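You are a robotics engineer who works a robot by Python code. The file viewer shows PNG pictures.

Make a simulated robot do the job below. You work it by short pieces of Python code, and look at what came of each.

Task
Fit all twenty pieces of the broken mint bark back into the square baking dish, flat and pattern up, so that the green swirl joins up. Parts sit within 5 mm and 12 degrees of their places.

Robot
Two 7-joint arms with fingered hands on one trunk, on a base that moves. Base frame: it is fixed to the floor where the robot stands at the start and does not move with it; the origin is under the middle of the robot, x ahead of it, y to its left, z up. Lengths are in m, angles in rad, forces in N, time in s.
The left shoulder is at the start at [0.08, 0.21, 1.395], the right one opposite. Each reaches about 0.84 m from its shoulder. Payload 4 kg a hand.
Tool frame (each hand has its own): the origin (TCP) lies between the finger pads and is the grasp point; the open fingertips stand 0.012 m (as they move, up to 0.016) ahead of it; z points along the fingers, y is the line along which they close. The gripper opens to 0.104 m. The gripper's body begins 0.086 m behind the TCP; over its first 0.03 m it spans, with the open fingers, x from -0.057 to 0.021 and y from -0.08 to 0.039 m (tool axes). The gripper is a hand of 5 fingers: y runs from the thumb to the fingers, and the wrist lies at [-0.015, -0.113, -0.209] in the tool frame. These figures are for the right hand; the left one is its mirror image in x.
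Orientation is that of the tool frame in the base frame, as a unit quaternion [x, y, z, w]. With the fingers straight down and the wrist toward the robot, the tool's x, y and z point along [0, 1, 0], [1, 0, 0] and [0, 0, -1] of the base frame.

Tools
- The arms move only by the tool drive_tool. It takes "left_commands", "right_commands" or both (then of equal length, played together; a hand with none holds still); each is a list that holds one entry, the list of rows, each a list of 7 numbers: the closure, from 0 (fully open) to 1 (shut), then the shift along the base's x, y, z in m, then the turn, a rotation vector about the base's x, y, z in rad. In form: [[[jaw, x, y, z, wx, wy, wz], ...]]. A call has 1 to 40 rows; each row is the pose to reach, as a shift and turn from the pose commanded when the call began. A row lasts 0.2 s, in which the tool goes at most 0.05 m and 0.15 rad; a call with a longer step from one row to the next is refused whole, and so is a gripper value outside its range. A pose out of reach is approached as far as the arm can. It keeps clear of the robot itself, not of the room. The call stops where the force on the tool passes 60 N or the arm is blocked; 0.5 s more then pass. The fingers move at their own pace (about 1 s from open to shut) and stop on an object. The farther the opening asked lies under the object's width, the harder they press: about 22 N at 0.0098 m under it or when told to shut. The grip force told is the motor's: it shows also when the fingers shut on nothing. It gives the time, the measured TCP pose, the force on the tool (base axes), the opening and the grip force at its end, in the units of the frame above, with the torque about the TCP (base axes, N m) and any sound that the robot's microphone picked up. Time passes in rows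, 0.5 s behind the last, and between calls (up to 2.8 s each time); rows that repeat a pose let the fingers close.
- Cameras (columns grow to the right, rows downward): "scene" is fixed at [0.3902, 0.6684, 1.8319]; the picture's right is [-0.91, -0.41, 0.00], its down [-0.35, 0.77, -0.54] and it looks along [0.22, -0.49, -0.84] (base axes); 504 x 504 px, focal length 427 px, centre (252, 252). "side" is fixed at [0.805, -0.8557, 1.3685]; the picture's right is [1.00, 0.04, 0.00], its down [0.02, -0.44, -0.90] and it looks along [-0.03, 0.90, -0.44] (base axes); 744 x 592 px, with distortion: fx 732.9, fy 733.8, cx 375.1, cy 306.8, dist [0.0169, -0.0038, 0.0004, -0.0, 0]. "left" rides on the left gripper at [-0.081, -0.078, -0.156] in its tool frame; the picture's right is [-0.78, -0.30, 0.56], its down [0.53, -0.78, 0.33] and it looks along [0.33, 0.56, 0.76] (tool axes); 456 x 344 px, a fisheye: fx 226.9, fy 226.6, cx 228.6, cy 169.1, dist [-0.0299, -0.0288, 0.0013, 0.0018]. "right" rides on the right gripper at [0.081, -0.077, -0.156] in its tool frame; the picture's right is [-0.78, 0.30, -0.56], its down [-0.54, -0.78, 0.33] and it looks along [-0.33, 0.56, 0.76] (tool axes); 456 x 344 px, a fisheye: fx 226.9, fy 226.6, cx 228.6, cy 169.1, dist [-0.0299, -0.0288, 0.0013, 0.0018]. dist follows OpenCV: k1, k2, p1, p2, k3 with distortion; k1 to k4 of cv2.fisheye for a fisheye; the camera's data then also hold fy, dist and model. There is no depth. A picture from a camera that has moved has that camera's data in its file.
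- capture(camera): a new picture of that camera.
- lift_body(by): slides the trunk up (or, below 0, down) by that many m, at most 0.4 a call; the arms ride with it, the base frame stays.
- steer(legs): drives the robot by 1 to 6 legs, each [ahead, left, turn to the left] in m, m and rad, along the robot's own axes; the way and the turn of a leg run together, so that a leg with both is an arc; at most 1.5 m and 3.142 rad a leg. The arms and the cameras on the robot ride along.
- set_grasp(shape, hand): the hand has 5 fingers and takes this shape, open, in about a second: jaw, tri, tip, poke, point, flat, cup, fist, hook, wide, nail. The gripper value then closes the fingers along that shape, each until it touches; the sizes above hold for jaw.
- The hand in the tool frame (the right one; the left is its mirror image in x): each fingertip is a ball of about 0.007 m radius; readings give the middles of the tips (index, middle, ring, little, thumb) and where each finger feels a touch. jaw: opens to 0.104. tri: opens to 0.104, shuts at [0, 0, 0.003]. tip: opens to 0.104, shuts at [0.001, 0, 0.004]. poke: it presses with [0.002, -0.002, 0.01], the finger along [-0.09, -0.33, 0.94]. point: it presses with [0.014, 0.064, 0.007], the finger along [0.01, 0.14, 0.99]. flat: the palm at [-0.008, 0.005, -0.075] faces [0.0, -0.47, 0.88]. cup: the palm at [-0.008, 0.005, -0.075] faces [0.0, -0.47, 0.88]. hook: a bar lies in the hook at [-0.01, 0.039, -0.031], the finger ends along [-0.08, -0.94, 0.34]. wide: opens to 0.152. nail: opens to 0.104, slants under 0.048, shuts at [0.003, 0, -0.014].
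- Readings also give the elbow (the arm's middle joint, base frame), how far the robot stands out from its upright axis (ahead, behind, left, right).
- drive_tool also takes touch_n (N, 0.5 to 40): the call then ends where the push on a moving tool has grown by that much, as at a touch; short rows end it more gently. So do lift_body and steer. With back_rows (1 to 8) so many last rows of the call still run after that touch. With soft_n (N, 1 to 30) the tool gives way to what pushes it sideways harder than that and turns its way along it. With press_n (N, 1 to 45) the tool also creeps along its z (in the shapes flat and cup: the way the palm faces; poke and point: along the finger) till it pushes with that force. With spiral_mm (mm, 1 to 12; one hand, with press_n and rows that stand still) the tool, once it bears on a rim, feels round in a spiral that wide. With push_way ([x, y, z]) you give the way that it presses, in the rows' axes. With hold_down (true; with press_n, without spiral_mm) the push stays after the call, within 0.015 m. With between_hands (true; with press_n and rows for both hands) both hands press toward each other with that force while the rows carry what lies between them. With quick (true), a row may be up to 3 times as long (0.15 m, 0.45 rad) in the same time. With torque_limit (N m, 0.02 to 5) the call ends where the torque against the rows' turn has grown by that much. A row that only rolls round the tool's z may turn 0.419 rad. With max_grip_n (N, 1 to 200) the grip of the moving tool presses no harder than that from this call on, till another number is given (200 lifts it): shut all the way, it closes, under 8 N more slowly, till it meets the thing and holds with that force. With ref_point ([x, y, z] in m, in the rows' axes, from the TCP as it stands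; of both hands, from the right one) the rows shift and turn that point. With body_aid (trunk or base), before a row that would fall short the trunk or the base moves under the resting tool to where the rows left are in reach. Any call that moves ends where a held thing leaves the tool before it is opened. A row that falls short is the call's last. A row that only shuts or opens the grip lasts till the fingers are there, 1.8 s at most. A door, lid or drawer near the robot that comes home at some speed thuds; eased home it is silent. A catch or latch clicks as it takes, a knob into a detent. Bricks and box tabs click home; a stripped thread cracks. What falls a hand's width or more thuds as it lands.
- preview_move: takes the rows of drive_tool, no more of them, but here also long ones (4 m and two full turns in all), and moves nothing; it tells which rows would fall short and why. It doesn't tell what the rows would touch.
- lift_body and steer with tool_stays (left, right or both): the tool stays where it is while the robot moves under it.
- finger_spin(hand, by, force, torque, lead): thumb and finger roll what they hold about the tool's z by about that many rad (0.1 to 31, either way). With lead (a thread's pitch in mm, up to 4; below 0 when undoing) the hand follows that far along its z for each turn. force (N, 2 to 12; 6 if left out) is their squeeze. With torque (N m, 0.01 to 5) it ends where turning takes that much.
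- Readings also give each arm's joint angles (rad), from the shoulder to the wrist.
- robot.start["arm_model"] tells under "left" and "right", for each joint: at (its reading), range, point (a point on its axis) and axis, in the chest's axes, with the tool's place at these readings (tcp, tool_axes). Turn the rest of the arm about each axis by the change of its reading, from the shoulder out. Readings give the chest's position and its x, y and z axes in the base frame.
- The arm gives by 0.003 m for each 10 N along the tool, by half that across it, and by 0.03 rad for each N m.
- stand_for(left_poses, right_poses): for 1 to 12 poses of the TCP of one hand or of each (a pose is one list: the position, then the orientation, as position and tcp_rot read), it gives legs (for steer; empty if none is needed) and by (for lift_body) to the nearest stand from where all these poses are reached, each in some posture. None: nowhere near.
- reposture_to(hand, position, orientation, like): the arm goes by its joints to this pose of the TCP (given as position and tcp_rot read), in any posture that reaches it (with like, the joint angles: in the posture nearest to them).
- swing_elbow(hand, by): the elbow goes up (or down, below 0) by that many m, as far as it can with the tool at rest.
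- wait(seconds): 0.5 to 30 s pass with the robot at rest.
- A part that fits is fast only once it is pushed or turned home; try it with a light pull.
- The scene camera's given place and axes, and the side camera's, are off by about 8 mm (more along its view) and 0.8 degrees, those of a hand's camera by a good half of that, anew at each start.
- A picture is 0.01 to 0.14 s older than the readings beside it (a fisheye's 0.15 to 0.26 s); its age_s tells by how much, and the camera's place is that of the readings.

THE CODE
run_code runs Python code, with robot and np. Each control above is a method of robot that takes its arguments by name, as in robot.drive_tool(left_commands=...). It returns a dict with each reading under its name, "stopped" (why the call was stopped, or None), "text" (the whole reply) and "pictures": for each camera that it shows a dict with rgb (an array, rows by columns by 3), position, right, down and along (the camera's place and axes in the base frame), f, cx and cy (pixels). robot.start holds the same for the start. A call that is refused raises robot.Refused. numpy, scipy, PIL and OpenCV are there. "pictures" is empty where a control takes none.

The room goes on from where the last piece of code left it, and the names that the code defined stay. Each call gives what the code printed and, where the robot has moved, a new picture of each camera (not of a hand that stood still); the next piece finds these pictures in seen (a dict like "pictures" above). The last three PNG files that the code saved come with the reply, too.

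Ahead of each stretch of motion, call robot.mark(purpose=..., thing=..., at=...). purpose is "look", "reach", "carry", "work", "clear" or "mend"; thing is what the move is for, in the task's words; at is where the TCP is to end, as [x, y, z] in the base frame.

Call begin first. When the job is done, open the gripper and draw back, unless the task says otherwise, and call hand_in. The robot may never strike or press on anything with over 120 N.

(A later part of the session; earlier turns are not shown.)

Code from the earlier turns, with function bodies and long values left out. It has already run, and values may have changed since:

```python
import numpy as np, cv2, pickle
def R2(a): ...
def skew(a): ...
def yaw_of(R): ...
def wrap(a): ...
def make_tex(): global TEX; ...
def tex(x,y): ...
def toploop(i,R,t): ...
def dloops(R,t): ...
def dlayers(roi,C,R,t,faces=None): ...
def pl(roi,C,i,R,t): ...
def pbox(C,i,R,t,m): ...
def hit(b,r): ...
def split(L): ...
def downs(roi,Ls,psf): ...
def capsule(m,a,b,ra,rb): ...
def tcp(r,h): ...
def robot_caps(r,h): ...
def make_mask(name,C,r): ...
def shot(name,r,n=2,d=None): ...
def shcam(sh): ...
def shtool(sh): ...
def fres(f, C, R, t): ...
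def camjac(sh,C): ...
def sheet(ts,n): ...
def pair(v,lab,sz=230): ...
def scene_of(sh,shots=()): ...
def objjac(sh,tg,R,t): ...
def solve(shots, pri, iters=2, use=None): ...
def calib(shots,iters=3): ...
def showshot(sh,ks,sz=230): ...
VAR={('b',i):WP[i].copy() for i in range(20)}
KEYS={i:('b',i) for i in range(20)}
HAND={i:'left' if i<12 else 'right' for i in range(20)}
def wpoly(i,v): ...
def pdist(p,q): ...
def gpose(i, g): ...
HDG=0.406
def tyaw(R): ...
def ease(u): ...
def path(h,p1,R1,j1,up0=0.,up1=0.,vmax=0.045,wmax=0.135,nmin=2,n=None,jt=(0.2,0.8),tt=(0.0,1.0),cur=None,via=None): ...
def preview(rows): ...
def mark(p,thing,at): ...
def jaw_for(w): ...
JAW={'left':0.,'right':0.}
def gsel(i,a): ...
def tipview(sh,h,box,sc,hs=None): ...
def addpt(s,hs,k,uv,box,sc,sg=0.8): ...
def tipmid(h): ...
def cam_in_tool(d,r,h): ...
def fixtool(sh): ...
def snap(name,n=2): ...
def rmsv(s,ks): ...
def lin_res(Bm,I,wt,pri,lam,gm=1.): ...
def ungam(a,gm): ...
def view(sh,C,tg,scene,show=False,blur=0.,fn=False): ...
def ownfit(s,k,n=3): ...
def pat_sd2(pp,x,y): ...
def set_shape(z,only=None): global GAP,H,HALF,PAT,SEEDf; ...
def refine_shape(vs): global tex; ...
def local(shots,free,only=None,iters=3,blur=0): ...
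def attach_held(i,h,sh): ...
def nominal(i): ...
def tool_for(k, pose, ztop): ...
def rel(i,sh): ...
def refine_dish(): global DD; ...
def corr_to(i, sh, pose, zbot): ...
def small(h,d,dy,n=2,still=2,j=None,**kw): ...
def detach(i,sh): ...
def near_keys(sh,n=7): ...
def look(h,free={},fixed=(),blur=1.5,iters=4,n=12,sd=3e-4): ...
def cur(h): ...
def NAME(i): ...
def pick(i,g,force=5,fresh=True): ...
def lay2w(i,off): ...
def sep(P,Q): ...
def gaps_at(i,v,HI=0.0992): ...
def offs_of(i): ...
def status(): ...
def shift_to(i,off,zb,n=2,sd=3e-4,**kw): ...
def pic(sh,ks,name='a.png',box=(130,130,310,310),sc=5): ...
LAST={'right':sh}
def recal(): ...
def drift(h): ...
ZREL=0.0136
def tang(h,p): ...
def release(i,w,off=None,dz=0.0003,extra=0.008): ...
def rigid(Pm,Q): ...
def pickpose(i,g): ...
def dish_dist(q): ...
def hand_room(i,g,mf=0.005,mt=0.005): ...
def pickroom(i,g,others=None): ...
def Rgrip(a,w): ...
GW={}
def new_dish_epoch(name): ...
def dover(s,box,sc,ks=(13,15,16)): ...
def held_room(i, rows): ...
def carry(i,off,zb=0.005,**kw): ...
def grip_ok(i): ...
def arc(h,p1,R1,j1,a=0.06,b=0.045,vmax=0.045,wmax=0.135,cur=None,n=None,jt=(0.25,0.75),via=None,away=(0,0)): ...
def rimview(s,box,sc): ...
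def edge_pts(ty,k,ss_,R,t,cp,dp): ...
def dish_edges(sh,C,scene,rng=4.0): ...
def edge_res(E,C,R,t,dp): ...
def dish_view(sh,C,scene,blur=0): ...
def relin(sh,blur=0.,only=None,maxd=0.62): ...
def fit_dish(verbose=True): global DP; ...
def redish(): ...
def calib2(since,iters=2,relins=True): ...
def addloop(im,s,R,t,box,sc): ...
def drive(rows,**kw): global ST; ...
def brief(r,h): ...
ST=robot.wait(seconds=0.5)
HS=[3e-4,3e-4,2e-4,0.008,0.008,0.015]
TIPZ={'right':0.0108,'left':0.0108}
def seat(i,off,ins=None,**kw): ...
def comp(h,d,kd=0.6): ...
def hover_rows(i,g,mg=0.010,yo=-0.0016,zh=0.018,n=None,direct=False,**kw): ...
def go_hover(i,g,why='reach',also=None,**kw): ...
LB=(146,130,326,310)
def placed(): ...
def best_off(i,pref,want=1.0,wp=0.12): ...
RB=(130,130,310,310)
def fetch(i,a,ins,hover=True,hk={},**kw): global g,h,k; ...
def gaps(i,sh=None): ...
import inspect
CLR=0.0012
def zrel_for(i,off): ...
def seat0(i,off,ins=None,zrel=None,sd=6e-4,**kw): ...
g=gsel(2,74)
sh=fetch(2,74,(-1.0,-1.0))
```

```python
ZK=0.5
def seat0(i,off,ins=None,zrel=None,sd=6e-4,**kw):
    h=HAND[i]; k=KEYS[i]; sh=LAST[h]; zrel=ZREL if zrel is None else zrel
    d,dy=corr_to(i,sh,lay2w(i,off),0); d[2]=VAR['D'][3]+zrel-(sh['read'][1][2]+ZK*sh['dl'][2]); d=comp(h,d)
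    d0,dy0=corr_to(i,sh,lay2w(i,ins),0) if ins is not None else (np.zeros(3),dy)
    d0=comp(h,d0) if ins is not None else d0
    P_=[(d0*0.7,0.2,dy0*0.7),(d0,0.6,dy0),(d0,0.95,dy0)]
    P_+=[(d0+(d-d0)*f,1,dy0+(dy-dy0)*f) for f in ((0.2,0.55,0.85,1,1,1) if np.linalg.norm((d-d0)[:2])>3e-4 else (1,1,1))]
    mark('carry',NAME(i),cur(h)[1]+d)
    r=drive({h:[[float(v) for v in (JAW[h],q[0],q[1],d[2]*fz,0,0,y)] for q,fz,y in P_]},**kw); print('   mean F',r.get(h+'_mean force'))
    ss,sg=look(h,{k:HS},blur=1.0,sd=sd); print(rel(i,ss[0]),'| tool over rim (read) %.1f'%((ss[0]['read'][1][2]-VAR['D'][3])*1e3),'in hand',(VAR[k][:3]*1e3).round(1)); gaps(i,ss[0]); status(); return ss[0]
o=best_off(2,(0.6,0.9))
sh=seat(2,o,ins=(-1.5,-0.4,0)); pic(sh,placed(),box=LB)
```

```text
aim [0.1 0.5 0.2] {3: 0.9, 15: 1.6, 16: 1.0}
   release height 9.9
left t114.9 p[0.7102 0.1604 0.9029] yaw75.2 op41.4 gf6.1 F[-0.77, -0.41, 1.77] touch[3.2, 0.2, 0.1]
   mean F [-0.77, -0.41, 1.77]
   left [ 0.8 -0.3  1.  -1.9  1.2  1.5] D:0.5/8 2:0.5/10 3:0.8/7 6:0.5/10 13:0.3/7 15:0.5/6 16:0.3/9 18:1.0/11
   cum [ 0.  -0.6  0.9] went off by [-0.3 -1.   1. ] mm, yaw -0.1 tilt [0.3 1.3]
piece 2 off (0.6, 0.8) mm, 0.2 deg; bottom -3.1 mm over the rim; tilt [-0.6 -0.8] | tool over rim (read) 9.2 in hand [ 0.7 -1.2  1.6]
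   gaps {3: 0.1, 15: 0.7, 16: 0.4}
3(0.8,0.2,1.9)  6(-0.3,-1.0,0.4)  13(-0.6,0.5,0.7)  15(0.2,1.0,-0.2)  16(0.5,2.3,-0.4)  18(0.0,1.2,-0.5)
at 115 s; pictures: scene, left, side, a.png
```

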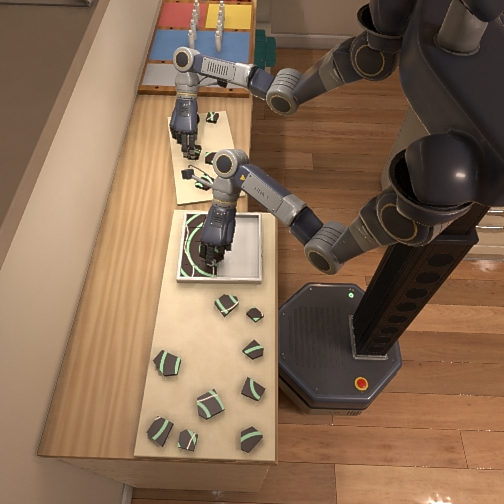

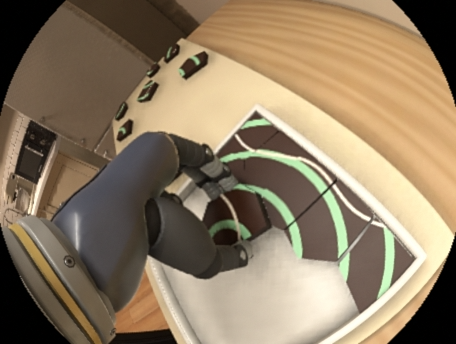

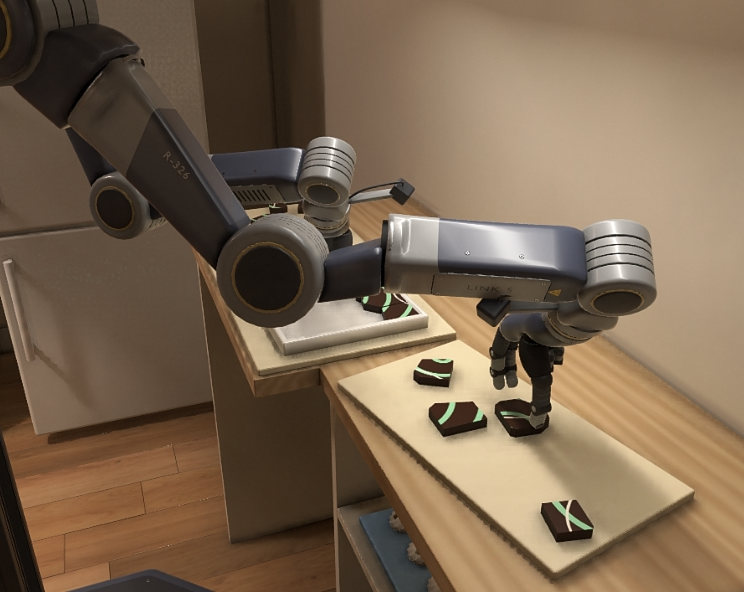

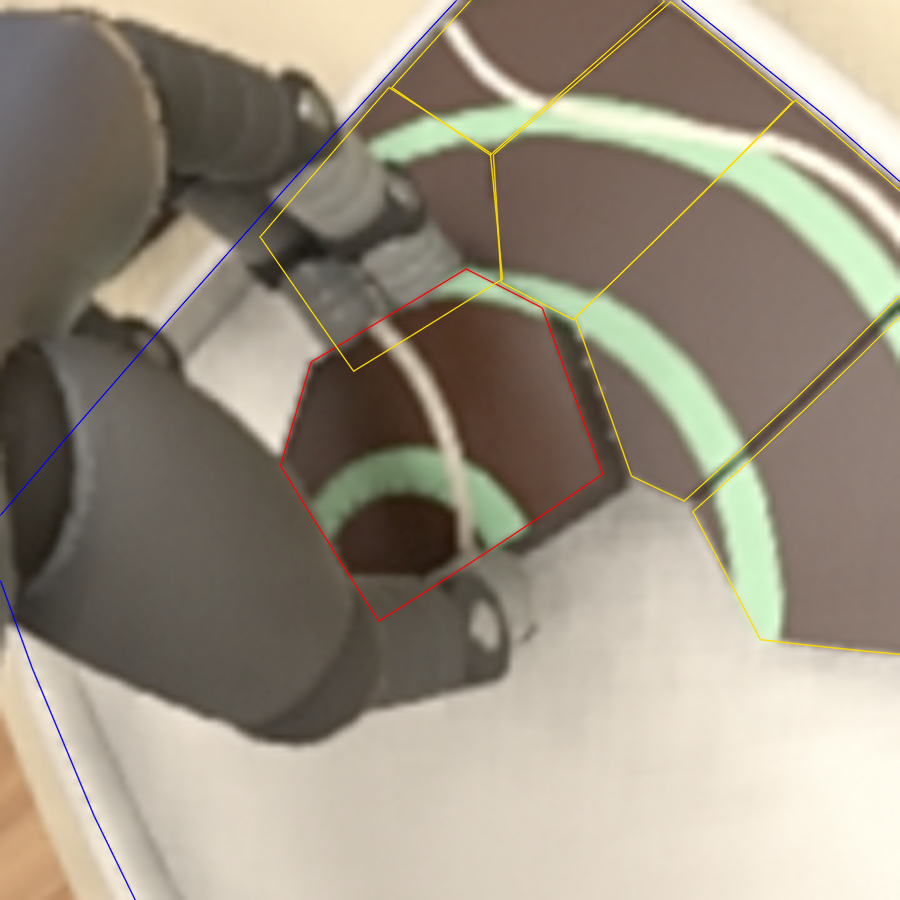

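```python
ZK=0.1; CLR=0.0013
sh=release(2,GW[2],dz=0.001); pic(sh,placed(),box=LB)
g=gsel(1,352); print(g,pickroom(1,g))
```

```text
left t117.0 p[0.7108 0.1623 0.9035] yaw75.1 op55.8 gf0.0 F[-0.17, -0.01, -0.04] touchNone
   left [ 1.2 -0.3  1.2 -1.8 -0.3  1.1] D:0.6/8 2:0.6/11 3:0.3/9 6:0.7/10 13:0.2/7 15:0.3/7 16:0.2/8 18:0.9/11
   cum [-0.1  0.5  0.1] went off by [-0.   1.  -0.7] mm, yaw 0.0 tilt [0.1 1.3]
   settled by (tool x,y) [ 1.5 -0.7] 1.9 deg
2(-1.0,1.5,2.1)  3(0.5,0.7,1.3)  6(-0.3,-1.0,0.5)  13(-0.6,0.4,0.4)  15(0.2,0.9,-0.3)  16(0.5,2.1,-0.5)  18(0.0,1.2,-0.5)
   gaps {3: 0.7, 15: 1.8, 16: 1.6}
(np.float64(4.6239007477978475), np.float64(352.0), np.float64(0.0), np.float64(0.04452264375845641), np.float64(5.186449443448838), np.float64(18.83595082447344), np.float64(0.005955851657710121), 2, 0) [223.  233.8 173.1]
at 117 s; pictures: scene, left, side, a.png
```

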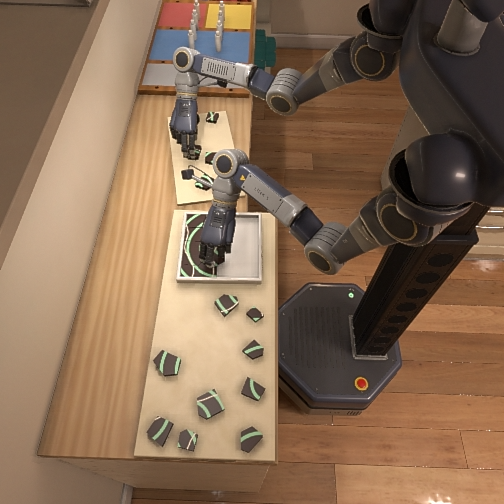

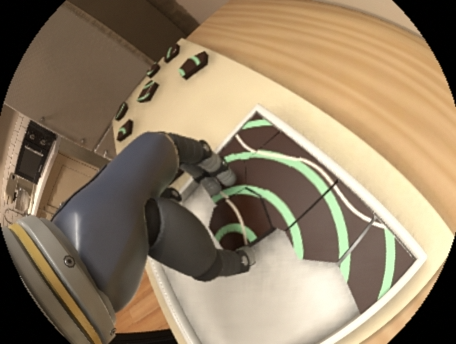

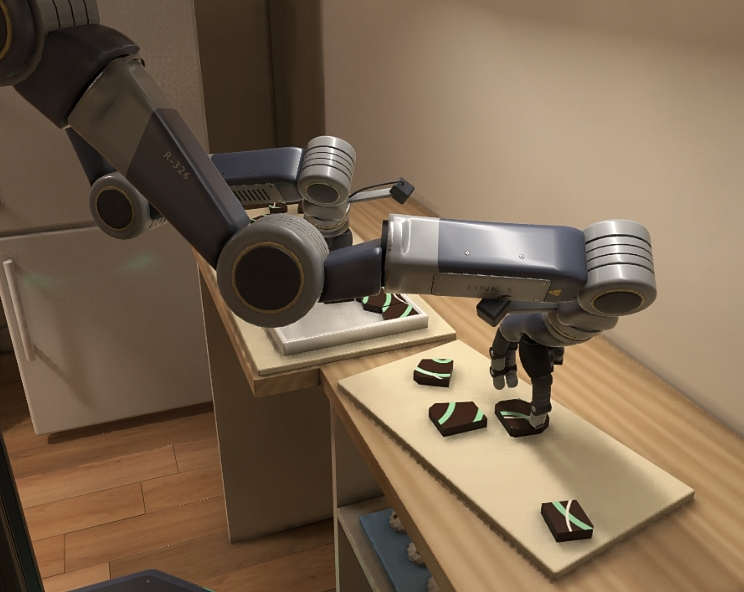

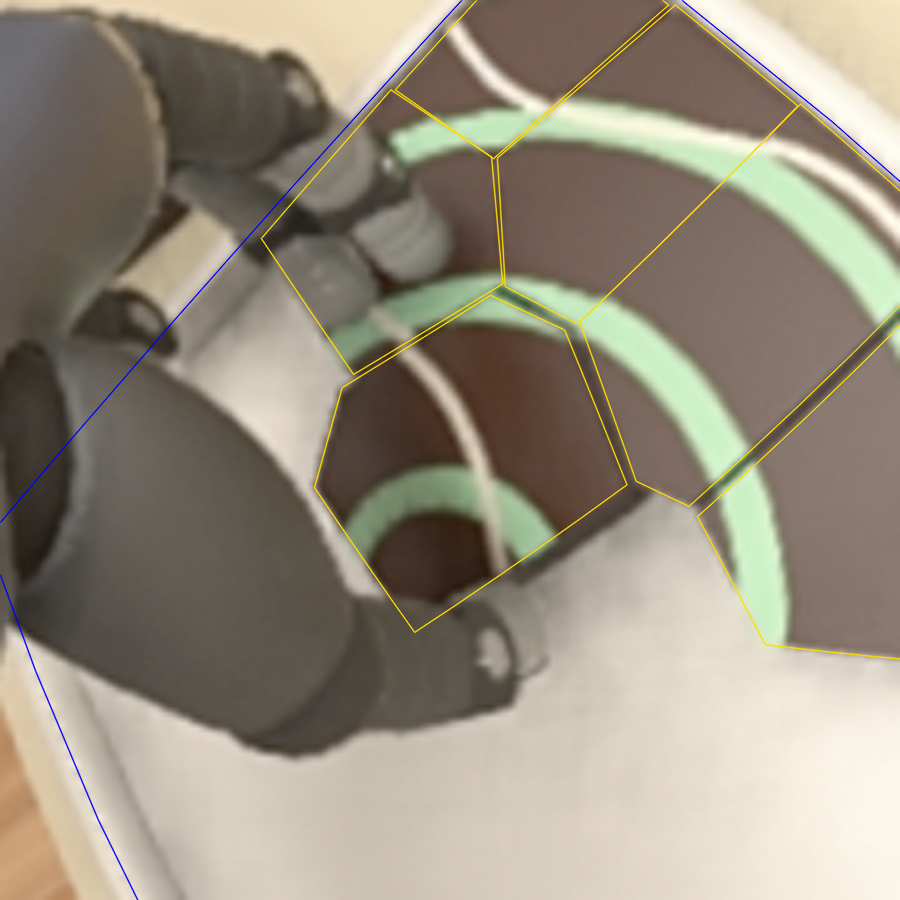

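```python
sh=fetch(1,352,(-1.8,1.0))
```

```text
left t119.8 p[0.6757 0.4633 0.9012] yaw48.0 op54.0 gf0.1 F[-0.09, -0.27, -0.28] touchNone
   left [-0.4  0.1  0.8 -2.2  2.6  0.4] 1:0.7/5 5:0.8/8 9:0.7/7
   cum [ 0.4  1.8 -1.2] went off by [ 0.6  1.5 -1.2] mm, yaw 0.0 tilt [0.7 0.5]
   pick shift [  0.5  -1.9 -15.8] [0.2 0.1 0.6] w 45.3
left t122.2 p[0.6755 0.4607 0.8848] yaw48.6 op38.1 gf6.1 F[0.27, -0.06, 0.35] touch[0.4, -0.7, -0.2]
   left [-0.4 -0.7  0.3  0.6  0.9  2.2] 1:0.2/5 9:0.8/8
   cum [-0.1  0.6 -1.1] went off by [-0.5 -1.2  0.1] mm, yaw -0.0 tilt [0.8 0.5]
   piece moved [-1.9  0.5 -3.7]
in hand [2.7 0.2 1.1]
   touch under the tips [ 0.4 -0.7 -0.2]
   rows 14 room on the way 8.5 mm
left t125.5 p[0.7629 0.0775 0.909 ] yaw-3.3 op38.4 gf6.1 F[0.02, 0.0, -0.61] touch[0.0, 0.5, -0.1]
   left [-1.5  1.1  2.8  0.7 -0.8 -1.3] D:0.5/8 1:1.2/8 2:0.8/13 3:0.4/14 6:0.3/11 12:0.4/9 17:0.7/10
   cum [-0.1  1.7 -1.1] went off by [-0.1  1.3 -0.3] mm, yaw -0.1 tilt [ 1.3 -0. ]
piece 1 off (-2.5, 2.1) mm, 0.7 deg; bottom 2.5 mm over the rim; tilt [-0.6  0.2] in hand [ 2.6 -0.5  1.3]
   gaps {6: 3.6, 18: 2.4, 'right': 3.3}
2(-1.0,1.3,2.5)  3(0.5,0.6,1.4)  6(-0.4,-1.2,-0.2)  13(-0.6,0.4,0.4)  15(0.2,0.9,-0.3)  16(0.5,2.1,-0.5)  18(0.0,1.2,-0.5)
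at 126 s; pictures: scene, left, side, a.png
```

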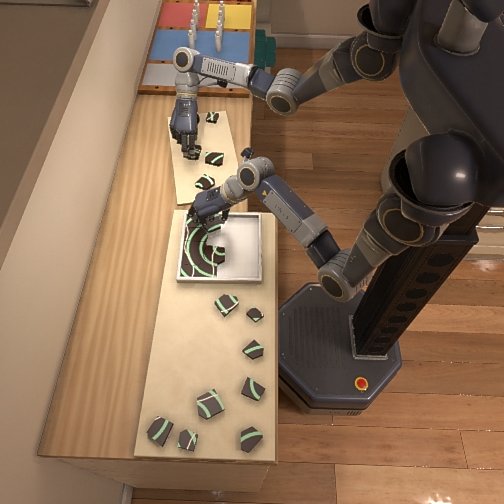

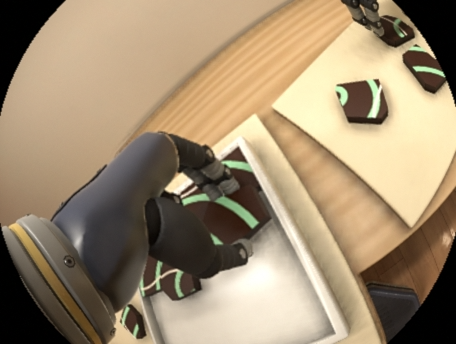

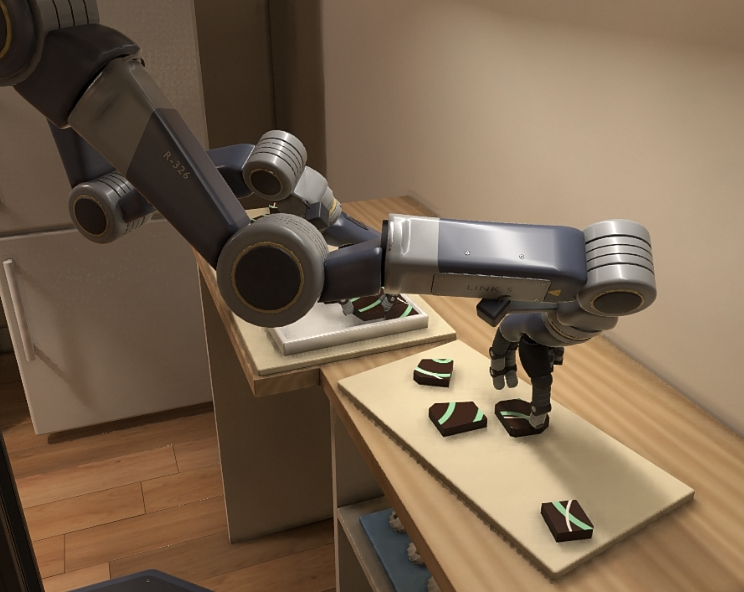

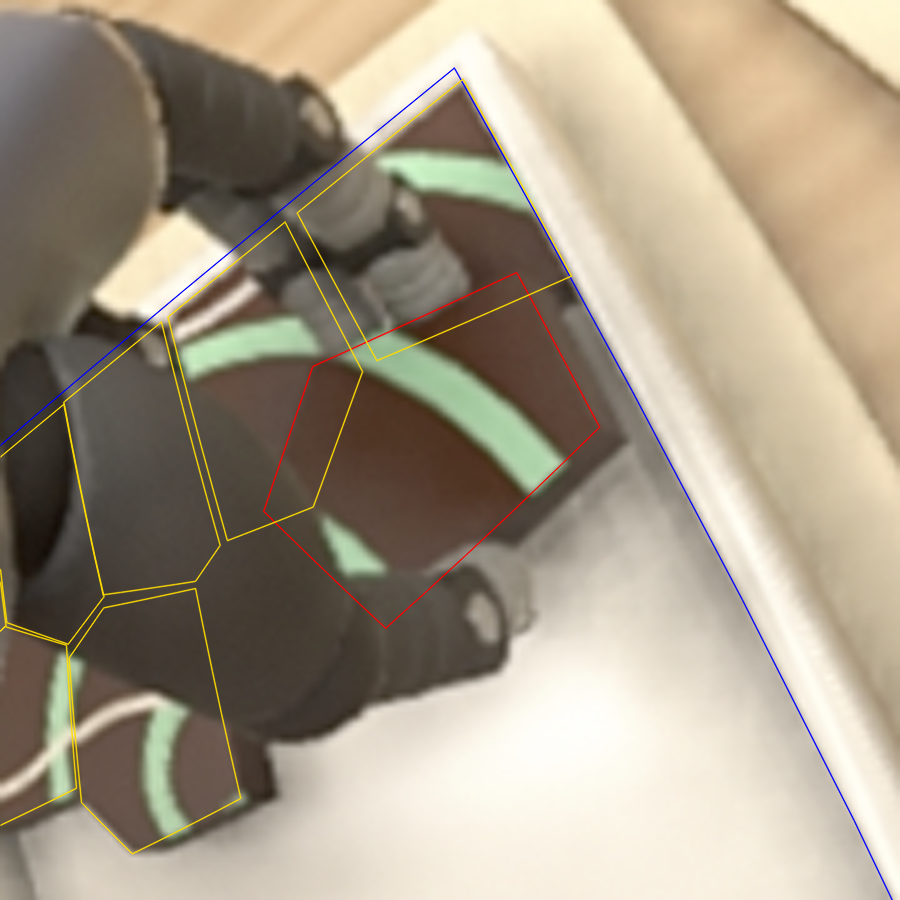

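```python
o=best_off(1,(0.5,-0.3))
sh=seat(1,o,ins=(-1.9,1.0,0)); pic(sh,placed(),box=LB)
```

```text
aim [ 0.2 -0.2 -0.2] {6: 1.0, 18: 2.1, 'right': 1.1}
   release height 10.0
left t127.4 p[0.765  0.0751 0.9035] yaw-4.5 op38.1 gf6.1 F[-0.4, -0.02, 0.06] touch[1.3, -0.8, -0.6]
   mean F [-0.4, -0.02, 0.06]
   left [-1.2  0.   0.2 -0.6 -1.4 -2.2] D:0.5/8 1:0.9/7 2:0.4/10 3:0.7/11 6:0.4/9 12:0.5/9 17:0.7/9
   cum [-1.1  0.6 -0.7] went off by [-1.1 -1.   0.2] mm, yaw -0.1 tilt [ 1.2 -0. ]
piece 1 off (-1.4, -0.5) mm, 0.2 deg; bottom -3.5 mm over the rim; tilt [-1.   0.6] | tool over rim (read) 9.8 in hand [ 2.5 -0.7  1.4]
   gaps {6: 1.9, 18: 3.3, 'right': 0.8}
2(-1.2,1.0,2.0)  3(0.5,0.6,1.3)  6(-0.5,-1.4,-0.3)  13(-0.6,0.4,0.4)  15(0.2,0.9,-0.3)  16(0.5,2.1,-0.5)  18(0.0,1.2,-0.5)
at 127 s; pictures: scene, left, side, a.png
```

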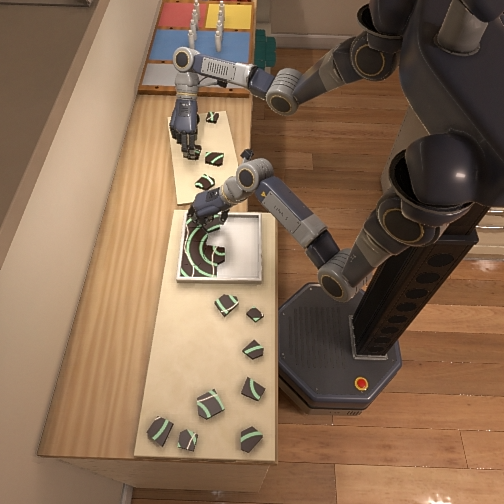

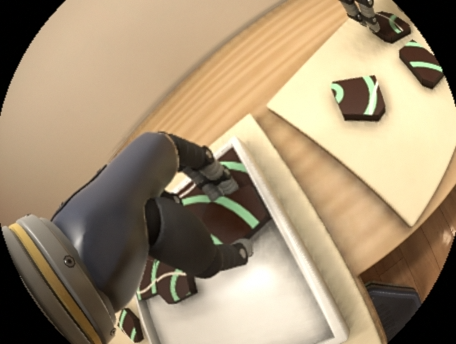

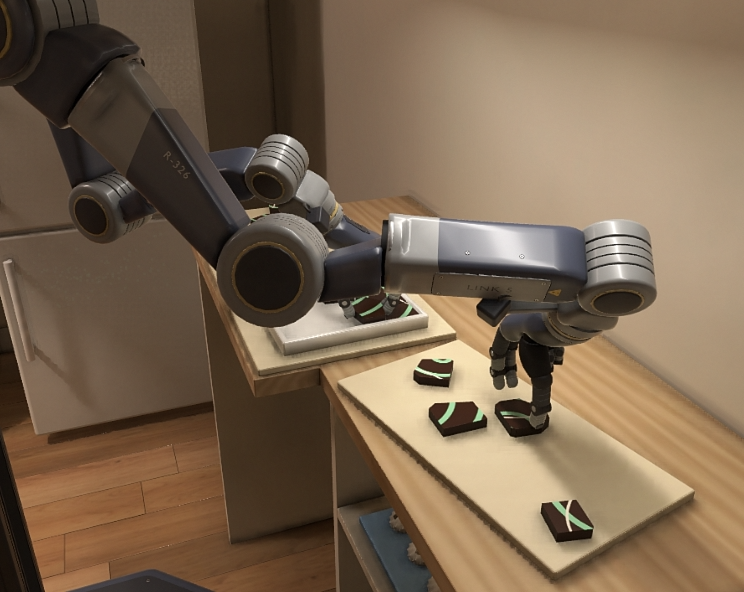

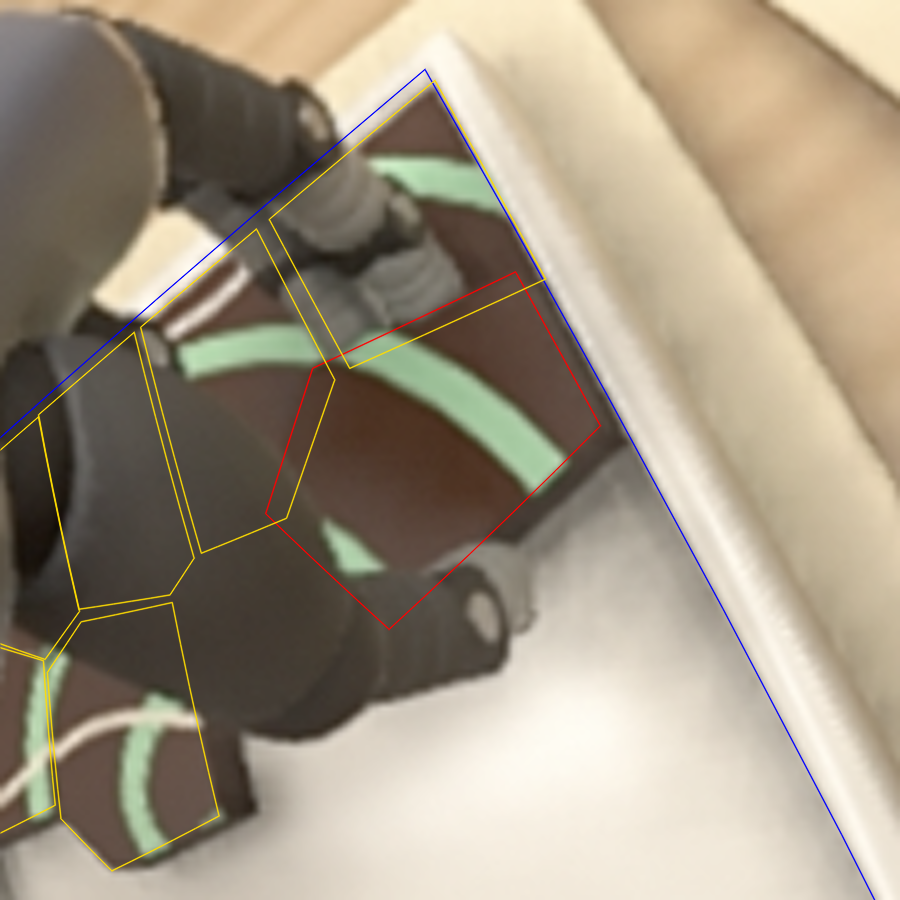

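```python
sh=release(1,GW[1],off=(0.2,-0.3,0),dz=0.0004); pic(sh,placed(),box=LB)
```

```text
left t129.7 p[0.7663 0.0775 0.9048] yaw-4.5 op53.1 gf0.1 F[0.04, -0.01, -0.03] touchNone
   left [-0.5 -0.   0.2 -0.2 -2.  -1.3] D:0.4/8 1:1.1/7 2:0.3/11 3:0.7/9 6:0.3/8 12:0.5/9 17:1.0/9 18:0.4/7
   cum [-0.4 -0.3 -0.5] went off by [ 0.6 -0.7  0.1] mm, yaw 0.3 tilt [ 1.2 -0. ]
   settled by (tool x,y) [ 0.3 -2.2] -0.2 deg
1(-0.6,0.5,0.0)  2(-1.4,1.0,1.8)  3(0.4,0.3,1.0)  6(-0.1,-1.3,0.0)  13(-0.6,0.4,0.4)  15(0.2,0.9,-0.3)  16(0.5,2.1,-0.5)  18(0.3,1.0,-1.8)
   gaps {6: 2.2, 18: 2.0, 'right': 2.0}
at 130 s; pictures: scene, left, side, a.png
```

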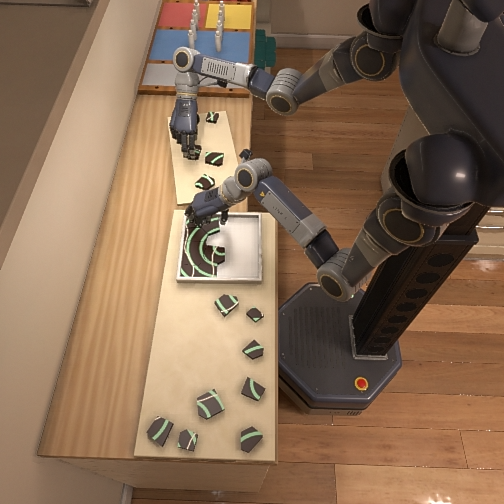

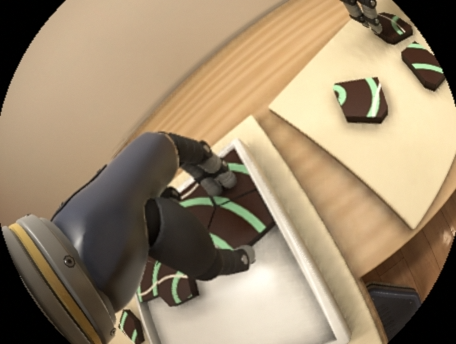

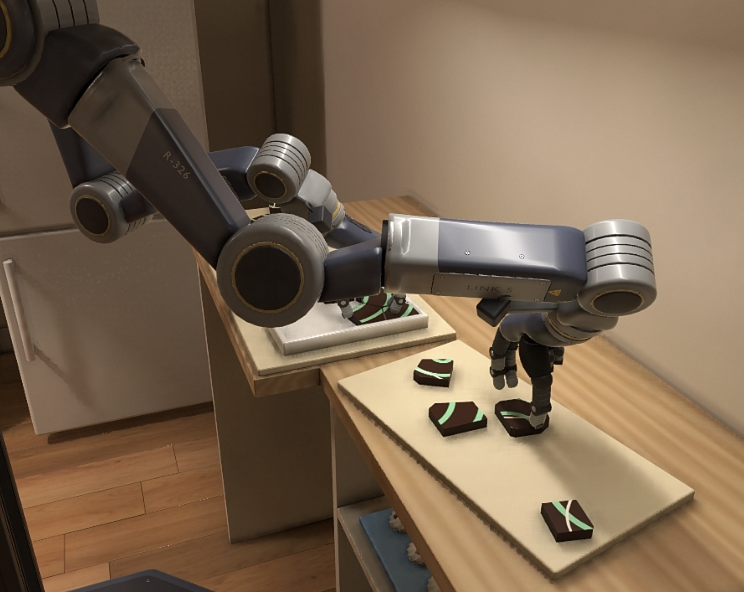

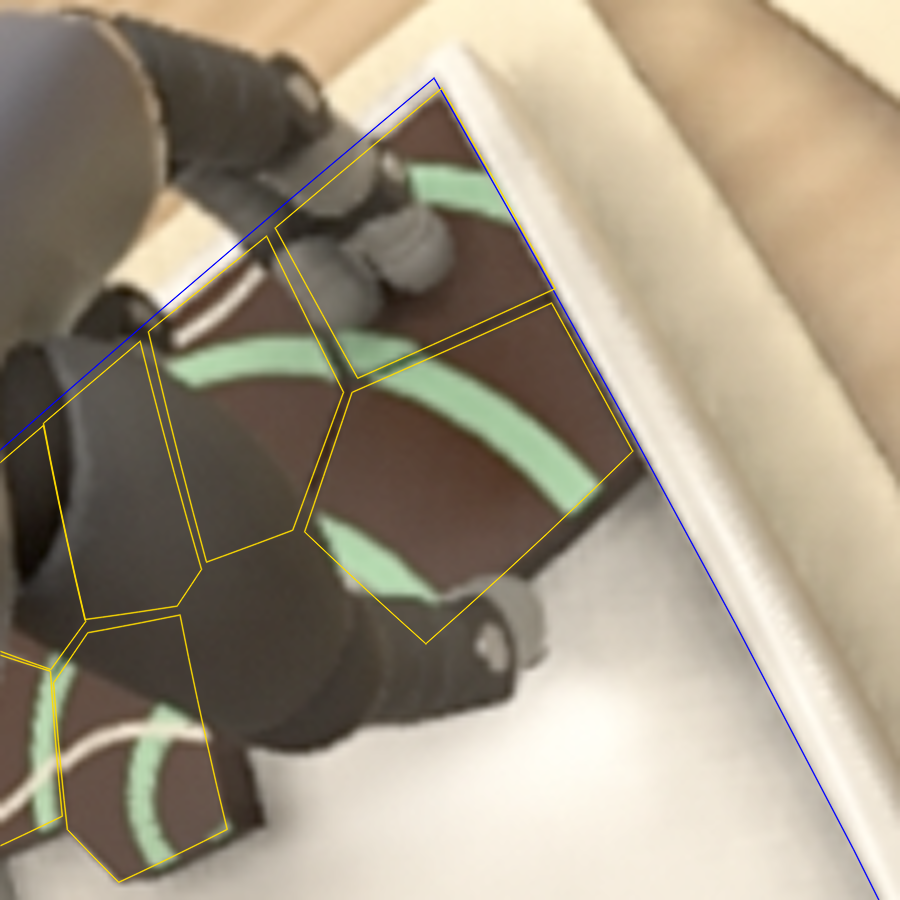

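```python
g5=gsel(5,0); print(g5,pickroom(5,g5),np.degrees(pickpose(5,g5)[1]-HDG))
ok=go_hover(5,g5); print(ok)
```

```text
(np.float64(0.0052251275870011105), np.float64(0.0), np.float64(0.0), np.float64(0.0481082236394722), np.float64(0.27806199153983674), np.float64(-0.46177794895784063), np.float64(0.009626362577240382), 4, 1) [ 30.9 317.2 254.8] 120.6988131640197
left t134.4 p[0.5462 0.5025 0.901 ] yaw121.0 op55.4 gf0.1 F[0.03, 0.23, -0.3] touchNone
True
at 134 s; pictures: scene, left, side
```

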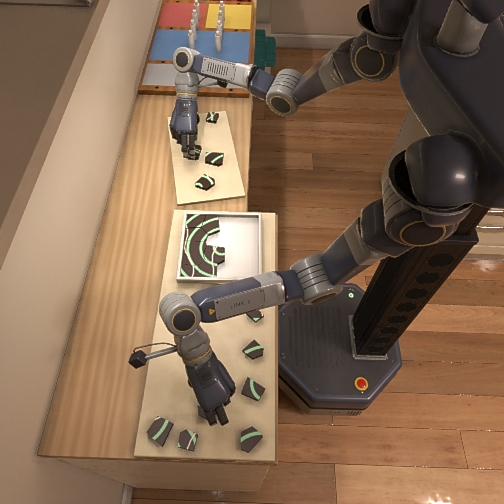

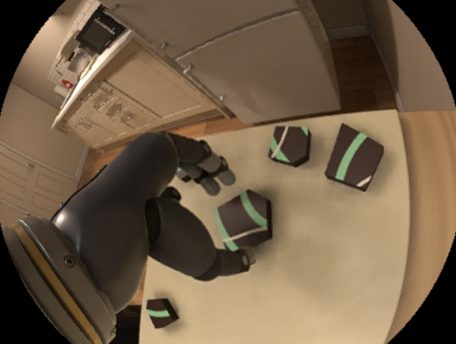

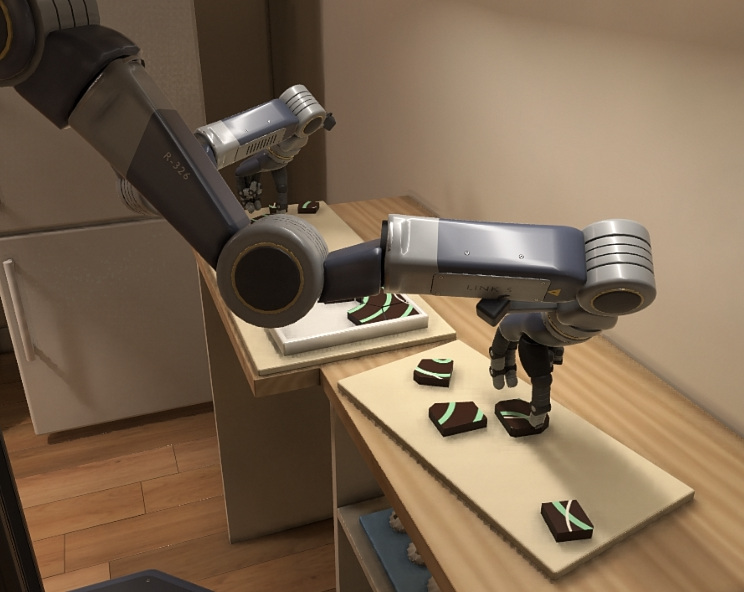

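```python
look('left',{KEYS[5]:[5e-4,5e-4,0.02]})
o=best_off(14,(-1.8,0.8),want=1.5)
sh=fetch(14,350,tuple(o),hover=False)
```

```text
left [ 1.6  0.4  1.8 -2.1  1.1  2.1] 0:0.8/7 4:0.6/9 5:0.4/10 10:0.5/10
   cum [ 0.4 -1.   0.7] went off by [ 0.9 -0.6  1.2] mm, yaw 0.2 tilt [-0.8  0.8]
   aim [-1.8  0.5  0.6] {1: 1.7, 2: 1.5, 16: 4.0, 18: 3.0}
   right [-0.8  1.5  0.  -4.1 -0.4  1.5] 1:0.9/14 6:0.9/27 12:0.6/10 14:1.1/20 17:0.5/8 19:1.3/11
   pick shift [  1.4   1.7 -18.5] [0.2 0.1 0.3] w 56.0
right t137.1 p[ 0.9483 -0.1486  0.8834] yaw84.8 op51.7 gf6.3 F[0.39, -0.09, -0.27] touch[-0.7, -0.7, -1.5]
   right [-1.5  1.5  0.8 -3.6  0.1  2. ] 1:0.8/13 6:1.0/26 12:0.8/10 14:1.3/21 17:0.5/9
   piece moved [-1.1  1.9  1.2]
in hand [-0.  -2.1  0.5]
   touch under the tips [-0.7 -0.7 -1.5]
   rows 17 room on the way 7.8 mm
right t141.7 p[0.7273 0.1129 0.9093] yaw-7.8 op51.2 gf5.5 F[0.12, 0.22, -0.29] touch[-2.0, -1.5, -0.1]
   right [ 0.7 -0.7  1.6  2.8  0.3  2.2] D:1.4/8 2:0.7/8 3:0.9/8 7:0.9/6 13:0.5/6 14:0.8/8 15:0.9/6 16:0.4/7 18:0.9/10
   cum [ 0.7 -0.3  0.2] went off by [ 1.4 -0.6  0.5] mm, yaw -0.0 tilt [ 1.2 -0.1]
piece 14 off (-0.2, 0.2) mm, -0.4 deg; bottom 3.5 mm over the rim; tilt [-0.7  0.1] in hand [ 0.2 -1.9  0.5]
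   gaps {1: 0.7, 2: 1.8, 16: 2.2, 18: 1.4}
1(0.0,0.8,-0.6)  2(-1.5,1.5,1.2)  3(0.2,0.8,1.0)  6(0.1,-1.1,0.1)  13(-0.4,0.4,0.3)  15(0.3,0.7,-0.4)  16(0.3,1.7,-0.9)  18(0.3,1.4,-1.1)
at 142 s; pictures: scene, right, side, a.png
```

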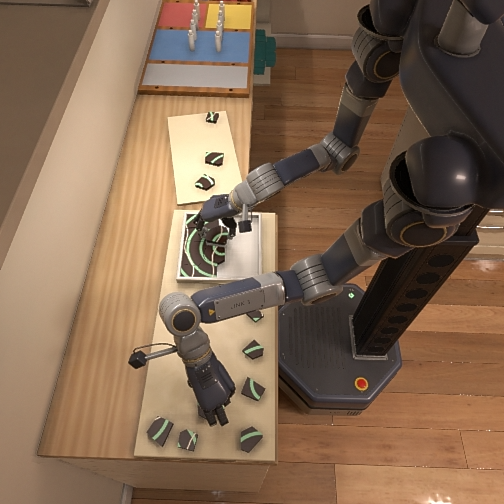

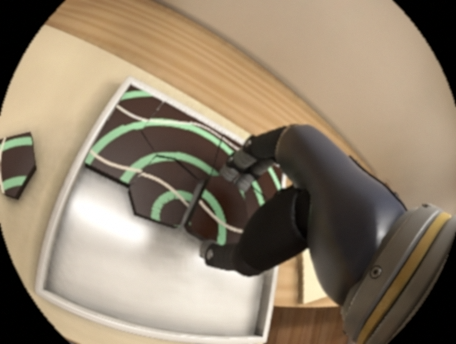

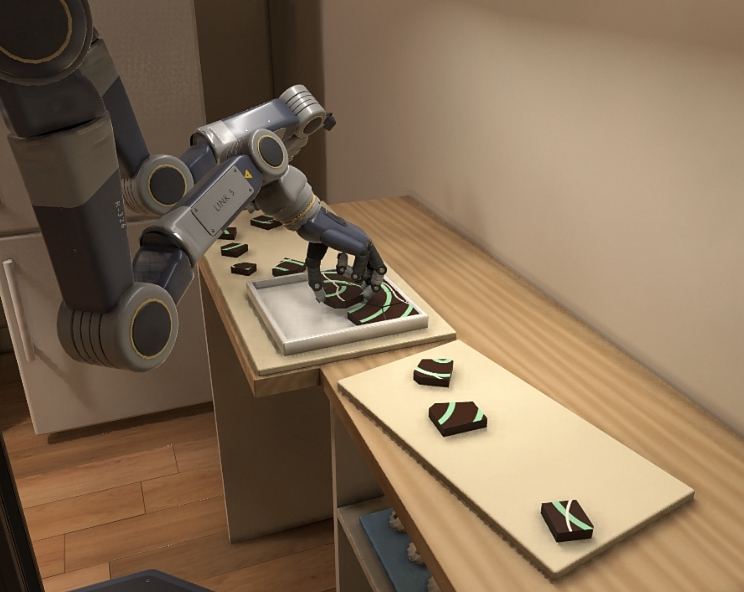

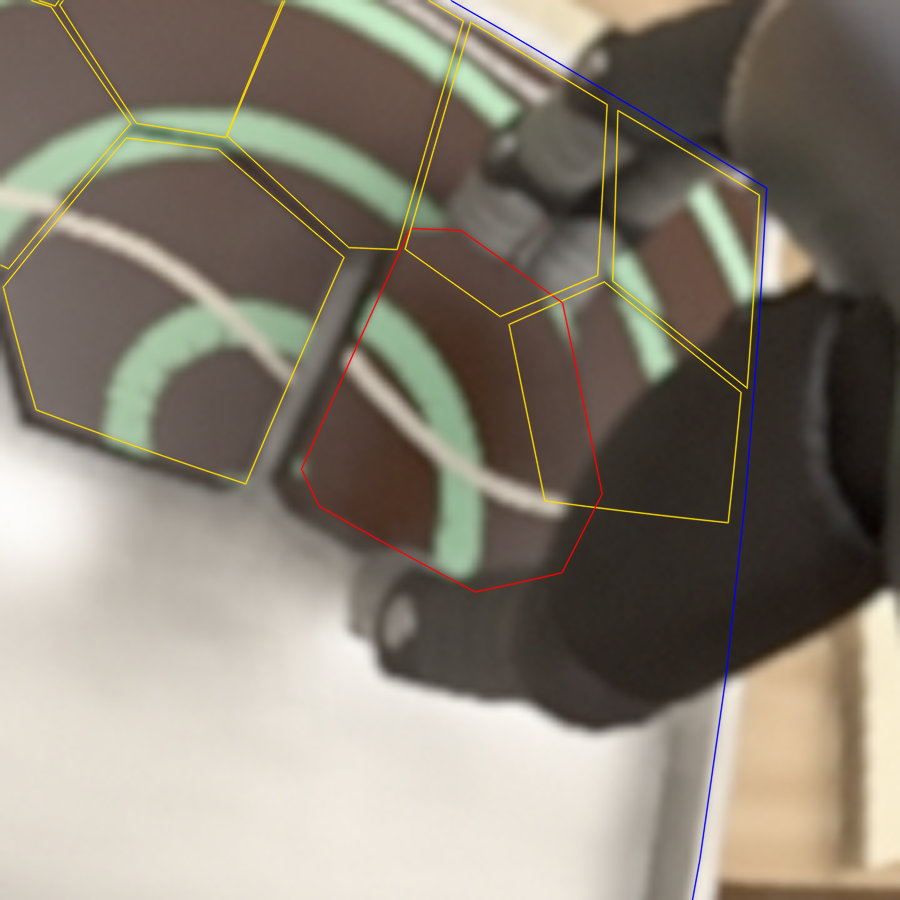

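```python
o=best_off(14,(0.3,0.8),want=1.3,wp=0.08)
sh=seat(14,o,ins=tuple(o+[-0.0,0,0])); pic(sh,placed(),box=RB)
```

```text
aim [-0.   0.9  0.2] {1: 1.3, 2: 1.3, 16: 1.8, 18: 1.4}
   release height 10.0
right t143.0 p[0.7246 0.1137 0.9037] yaw-7.1 op51.2 gf6.4 F[-0.36, -0.16, -0.29] touch[-0.4, 0.1, -0.7]
   mean F [-0.36, -0.16, -0.29]
   right [ 0.7 -1.  -0.8  0.8 -1.7 -0.9] D:1.5/8 2:0.7/8 3:0.9/9 7:0.8/5 13:0.7/7 14:0.9/8 15:1.0/7 16:0.3/8
   cum [ 0.1 -0.7 -0.5] went off by [-0.5 -0.8 -0.9] mm, yaw -0.0 tilt [ 1.1 -0.3]
piece 14 off (-0.6, 1.0) mm, 0.2 deg; bottom -3.1 mm over the rim; tilt [-0.6  0.2] | tool over rim (read) 10.0 in hand [ 0.4 -1.9  0.5]
   gaps {1: 1.5, 2: 1.7, 16: 2.1, 18: 1.8}
1(0.0,0.8,-0.6)  2(-1.5,1.9,1.3)  3(0.2,1.1,1.0)  6(0.1,-1.1,0.1)  13(-0.5,0.7,0.4)  15(0.4,0.7,-0.2)  16(0.3,1.6,-1.2)  18(0.3,1.4,-1.1)
at 143 s; pictures: scene, right, side, a.png
```

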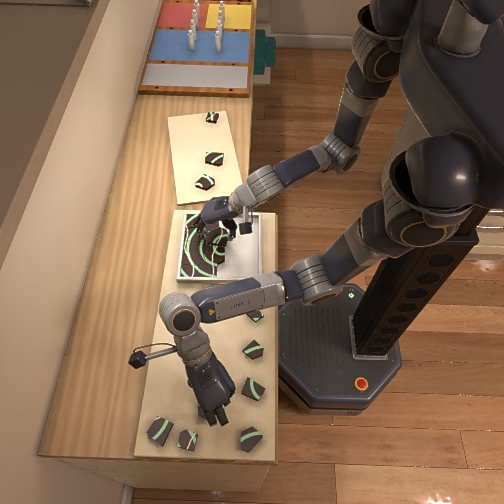

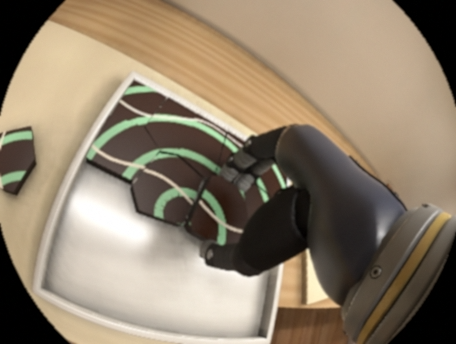

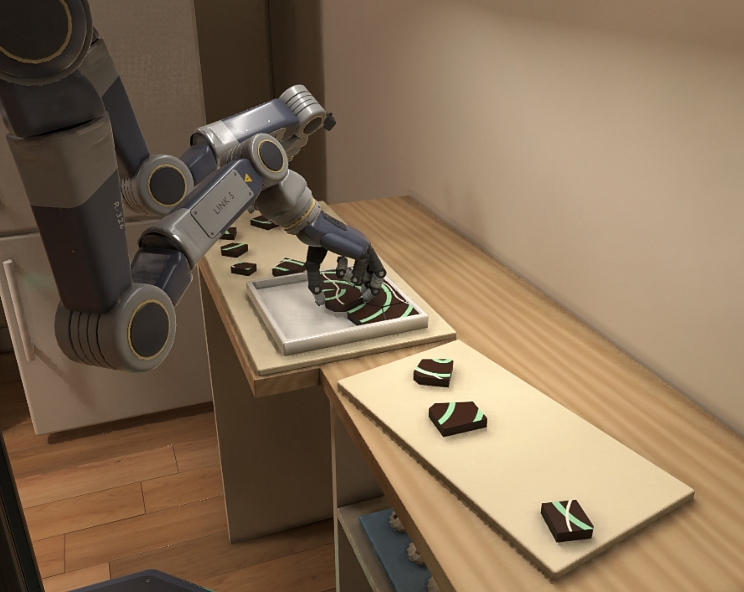

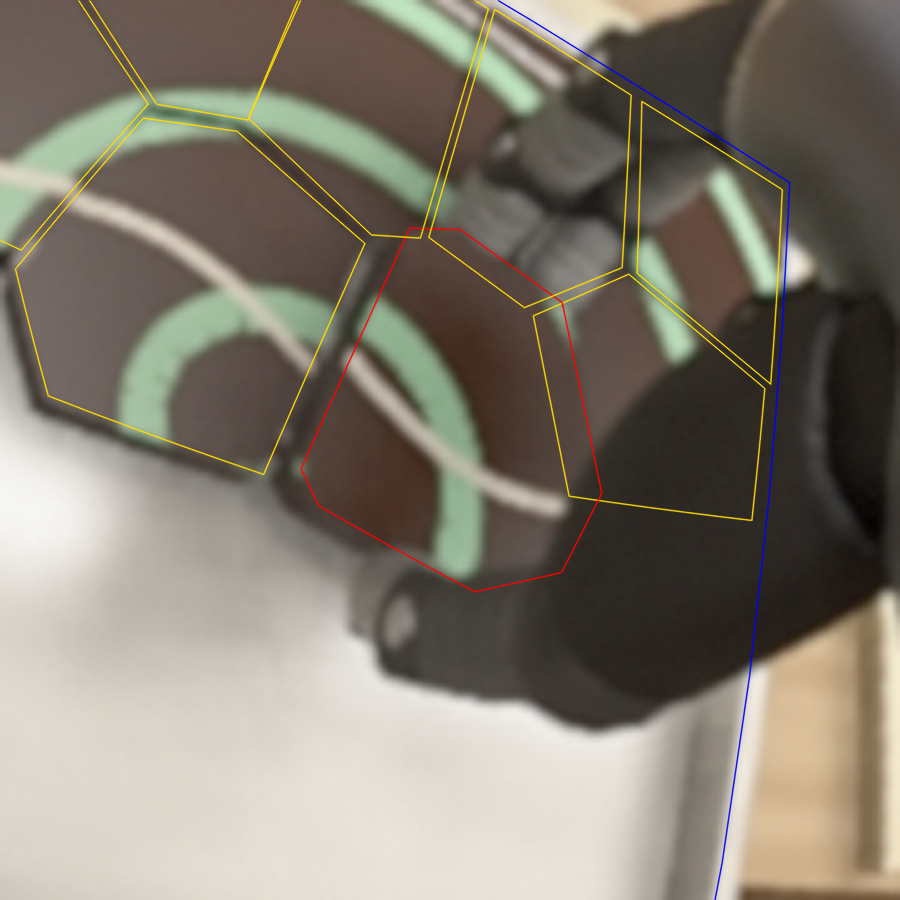

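```python
sh=release(14,GW[14],off=(0.3,1.0,0.2),dz=0.0); pic(sh,placed(),box=RB)
g12=gsel(12,358); print(g12,pickroom(12,g12),np.degrees(pickpose(12,g12)[1]-HDG))
```

```text
right t145.3 p[0.7267 0.1153 0.9045] yaw-7.1 op64.9 gf0.0 F[-0.19, 0.12, 0.12] touchNone
   right [ 0.6 -1.2 -0.6  0.6 -1.6 -0.1] D:1.3/8 1:1.2/4 2:0.8/8 3:0.8/9 7:0.8/5 13:0.5/7 14:0.5/8 15:0.9/7 16:0.2/8 18:0.8/11
   cum [-0.2 -0.1 -0.5] went off by [-0.4  0.6 -0.1] mm, yaw -0.1 tilt [ 1.1 -0.3]
   settled by (tool x,y) [ 1.6 -0.6] 1.7 deg
1(0.7,1.2,-0.8)  2(-1.5,1.9,1.1)  3(0.1,1.0,1.1)  6(0.1,-1.1,0.1)  13(-0.5,0.6,0.5)  14(0.3,1.8,1.8)  15(0.3,0.8,-0.3)  16(0.2,1.8,-1.3)  18(0.3,1.7,-2.6)
   gaps {1: 1.3, 2: 0.9, 16: 1.0, 18: 0.6}
(np.float64(1.029769597454043), np.float64(358.0), np.float64(0.0), np.float64(0.0464320906774862), np.float64(-2.9569526497486573), np.float64(-8.246373982180403), np.float64(0.0072455215082474315), 3, 0) [72.7 65.2 35.4] 425.4895358319633
at 145 s; pictures: scene, right, side, a.png
```

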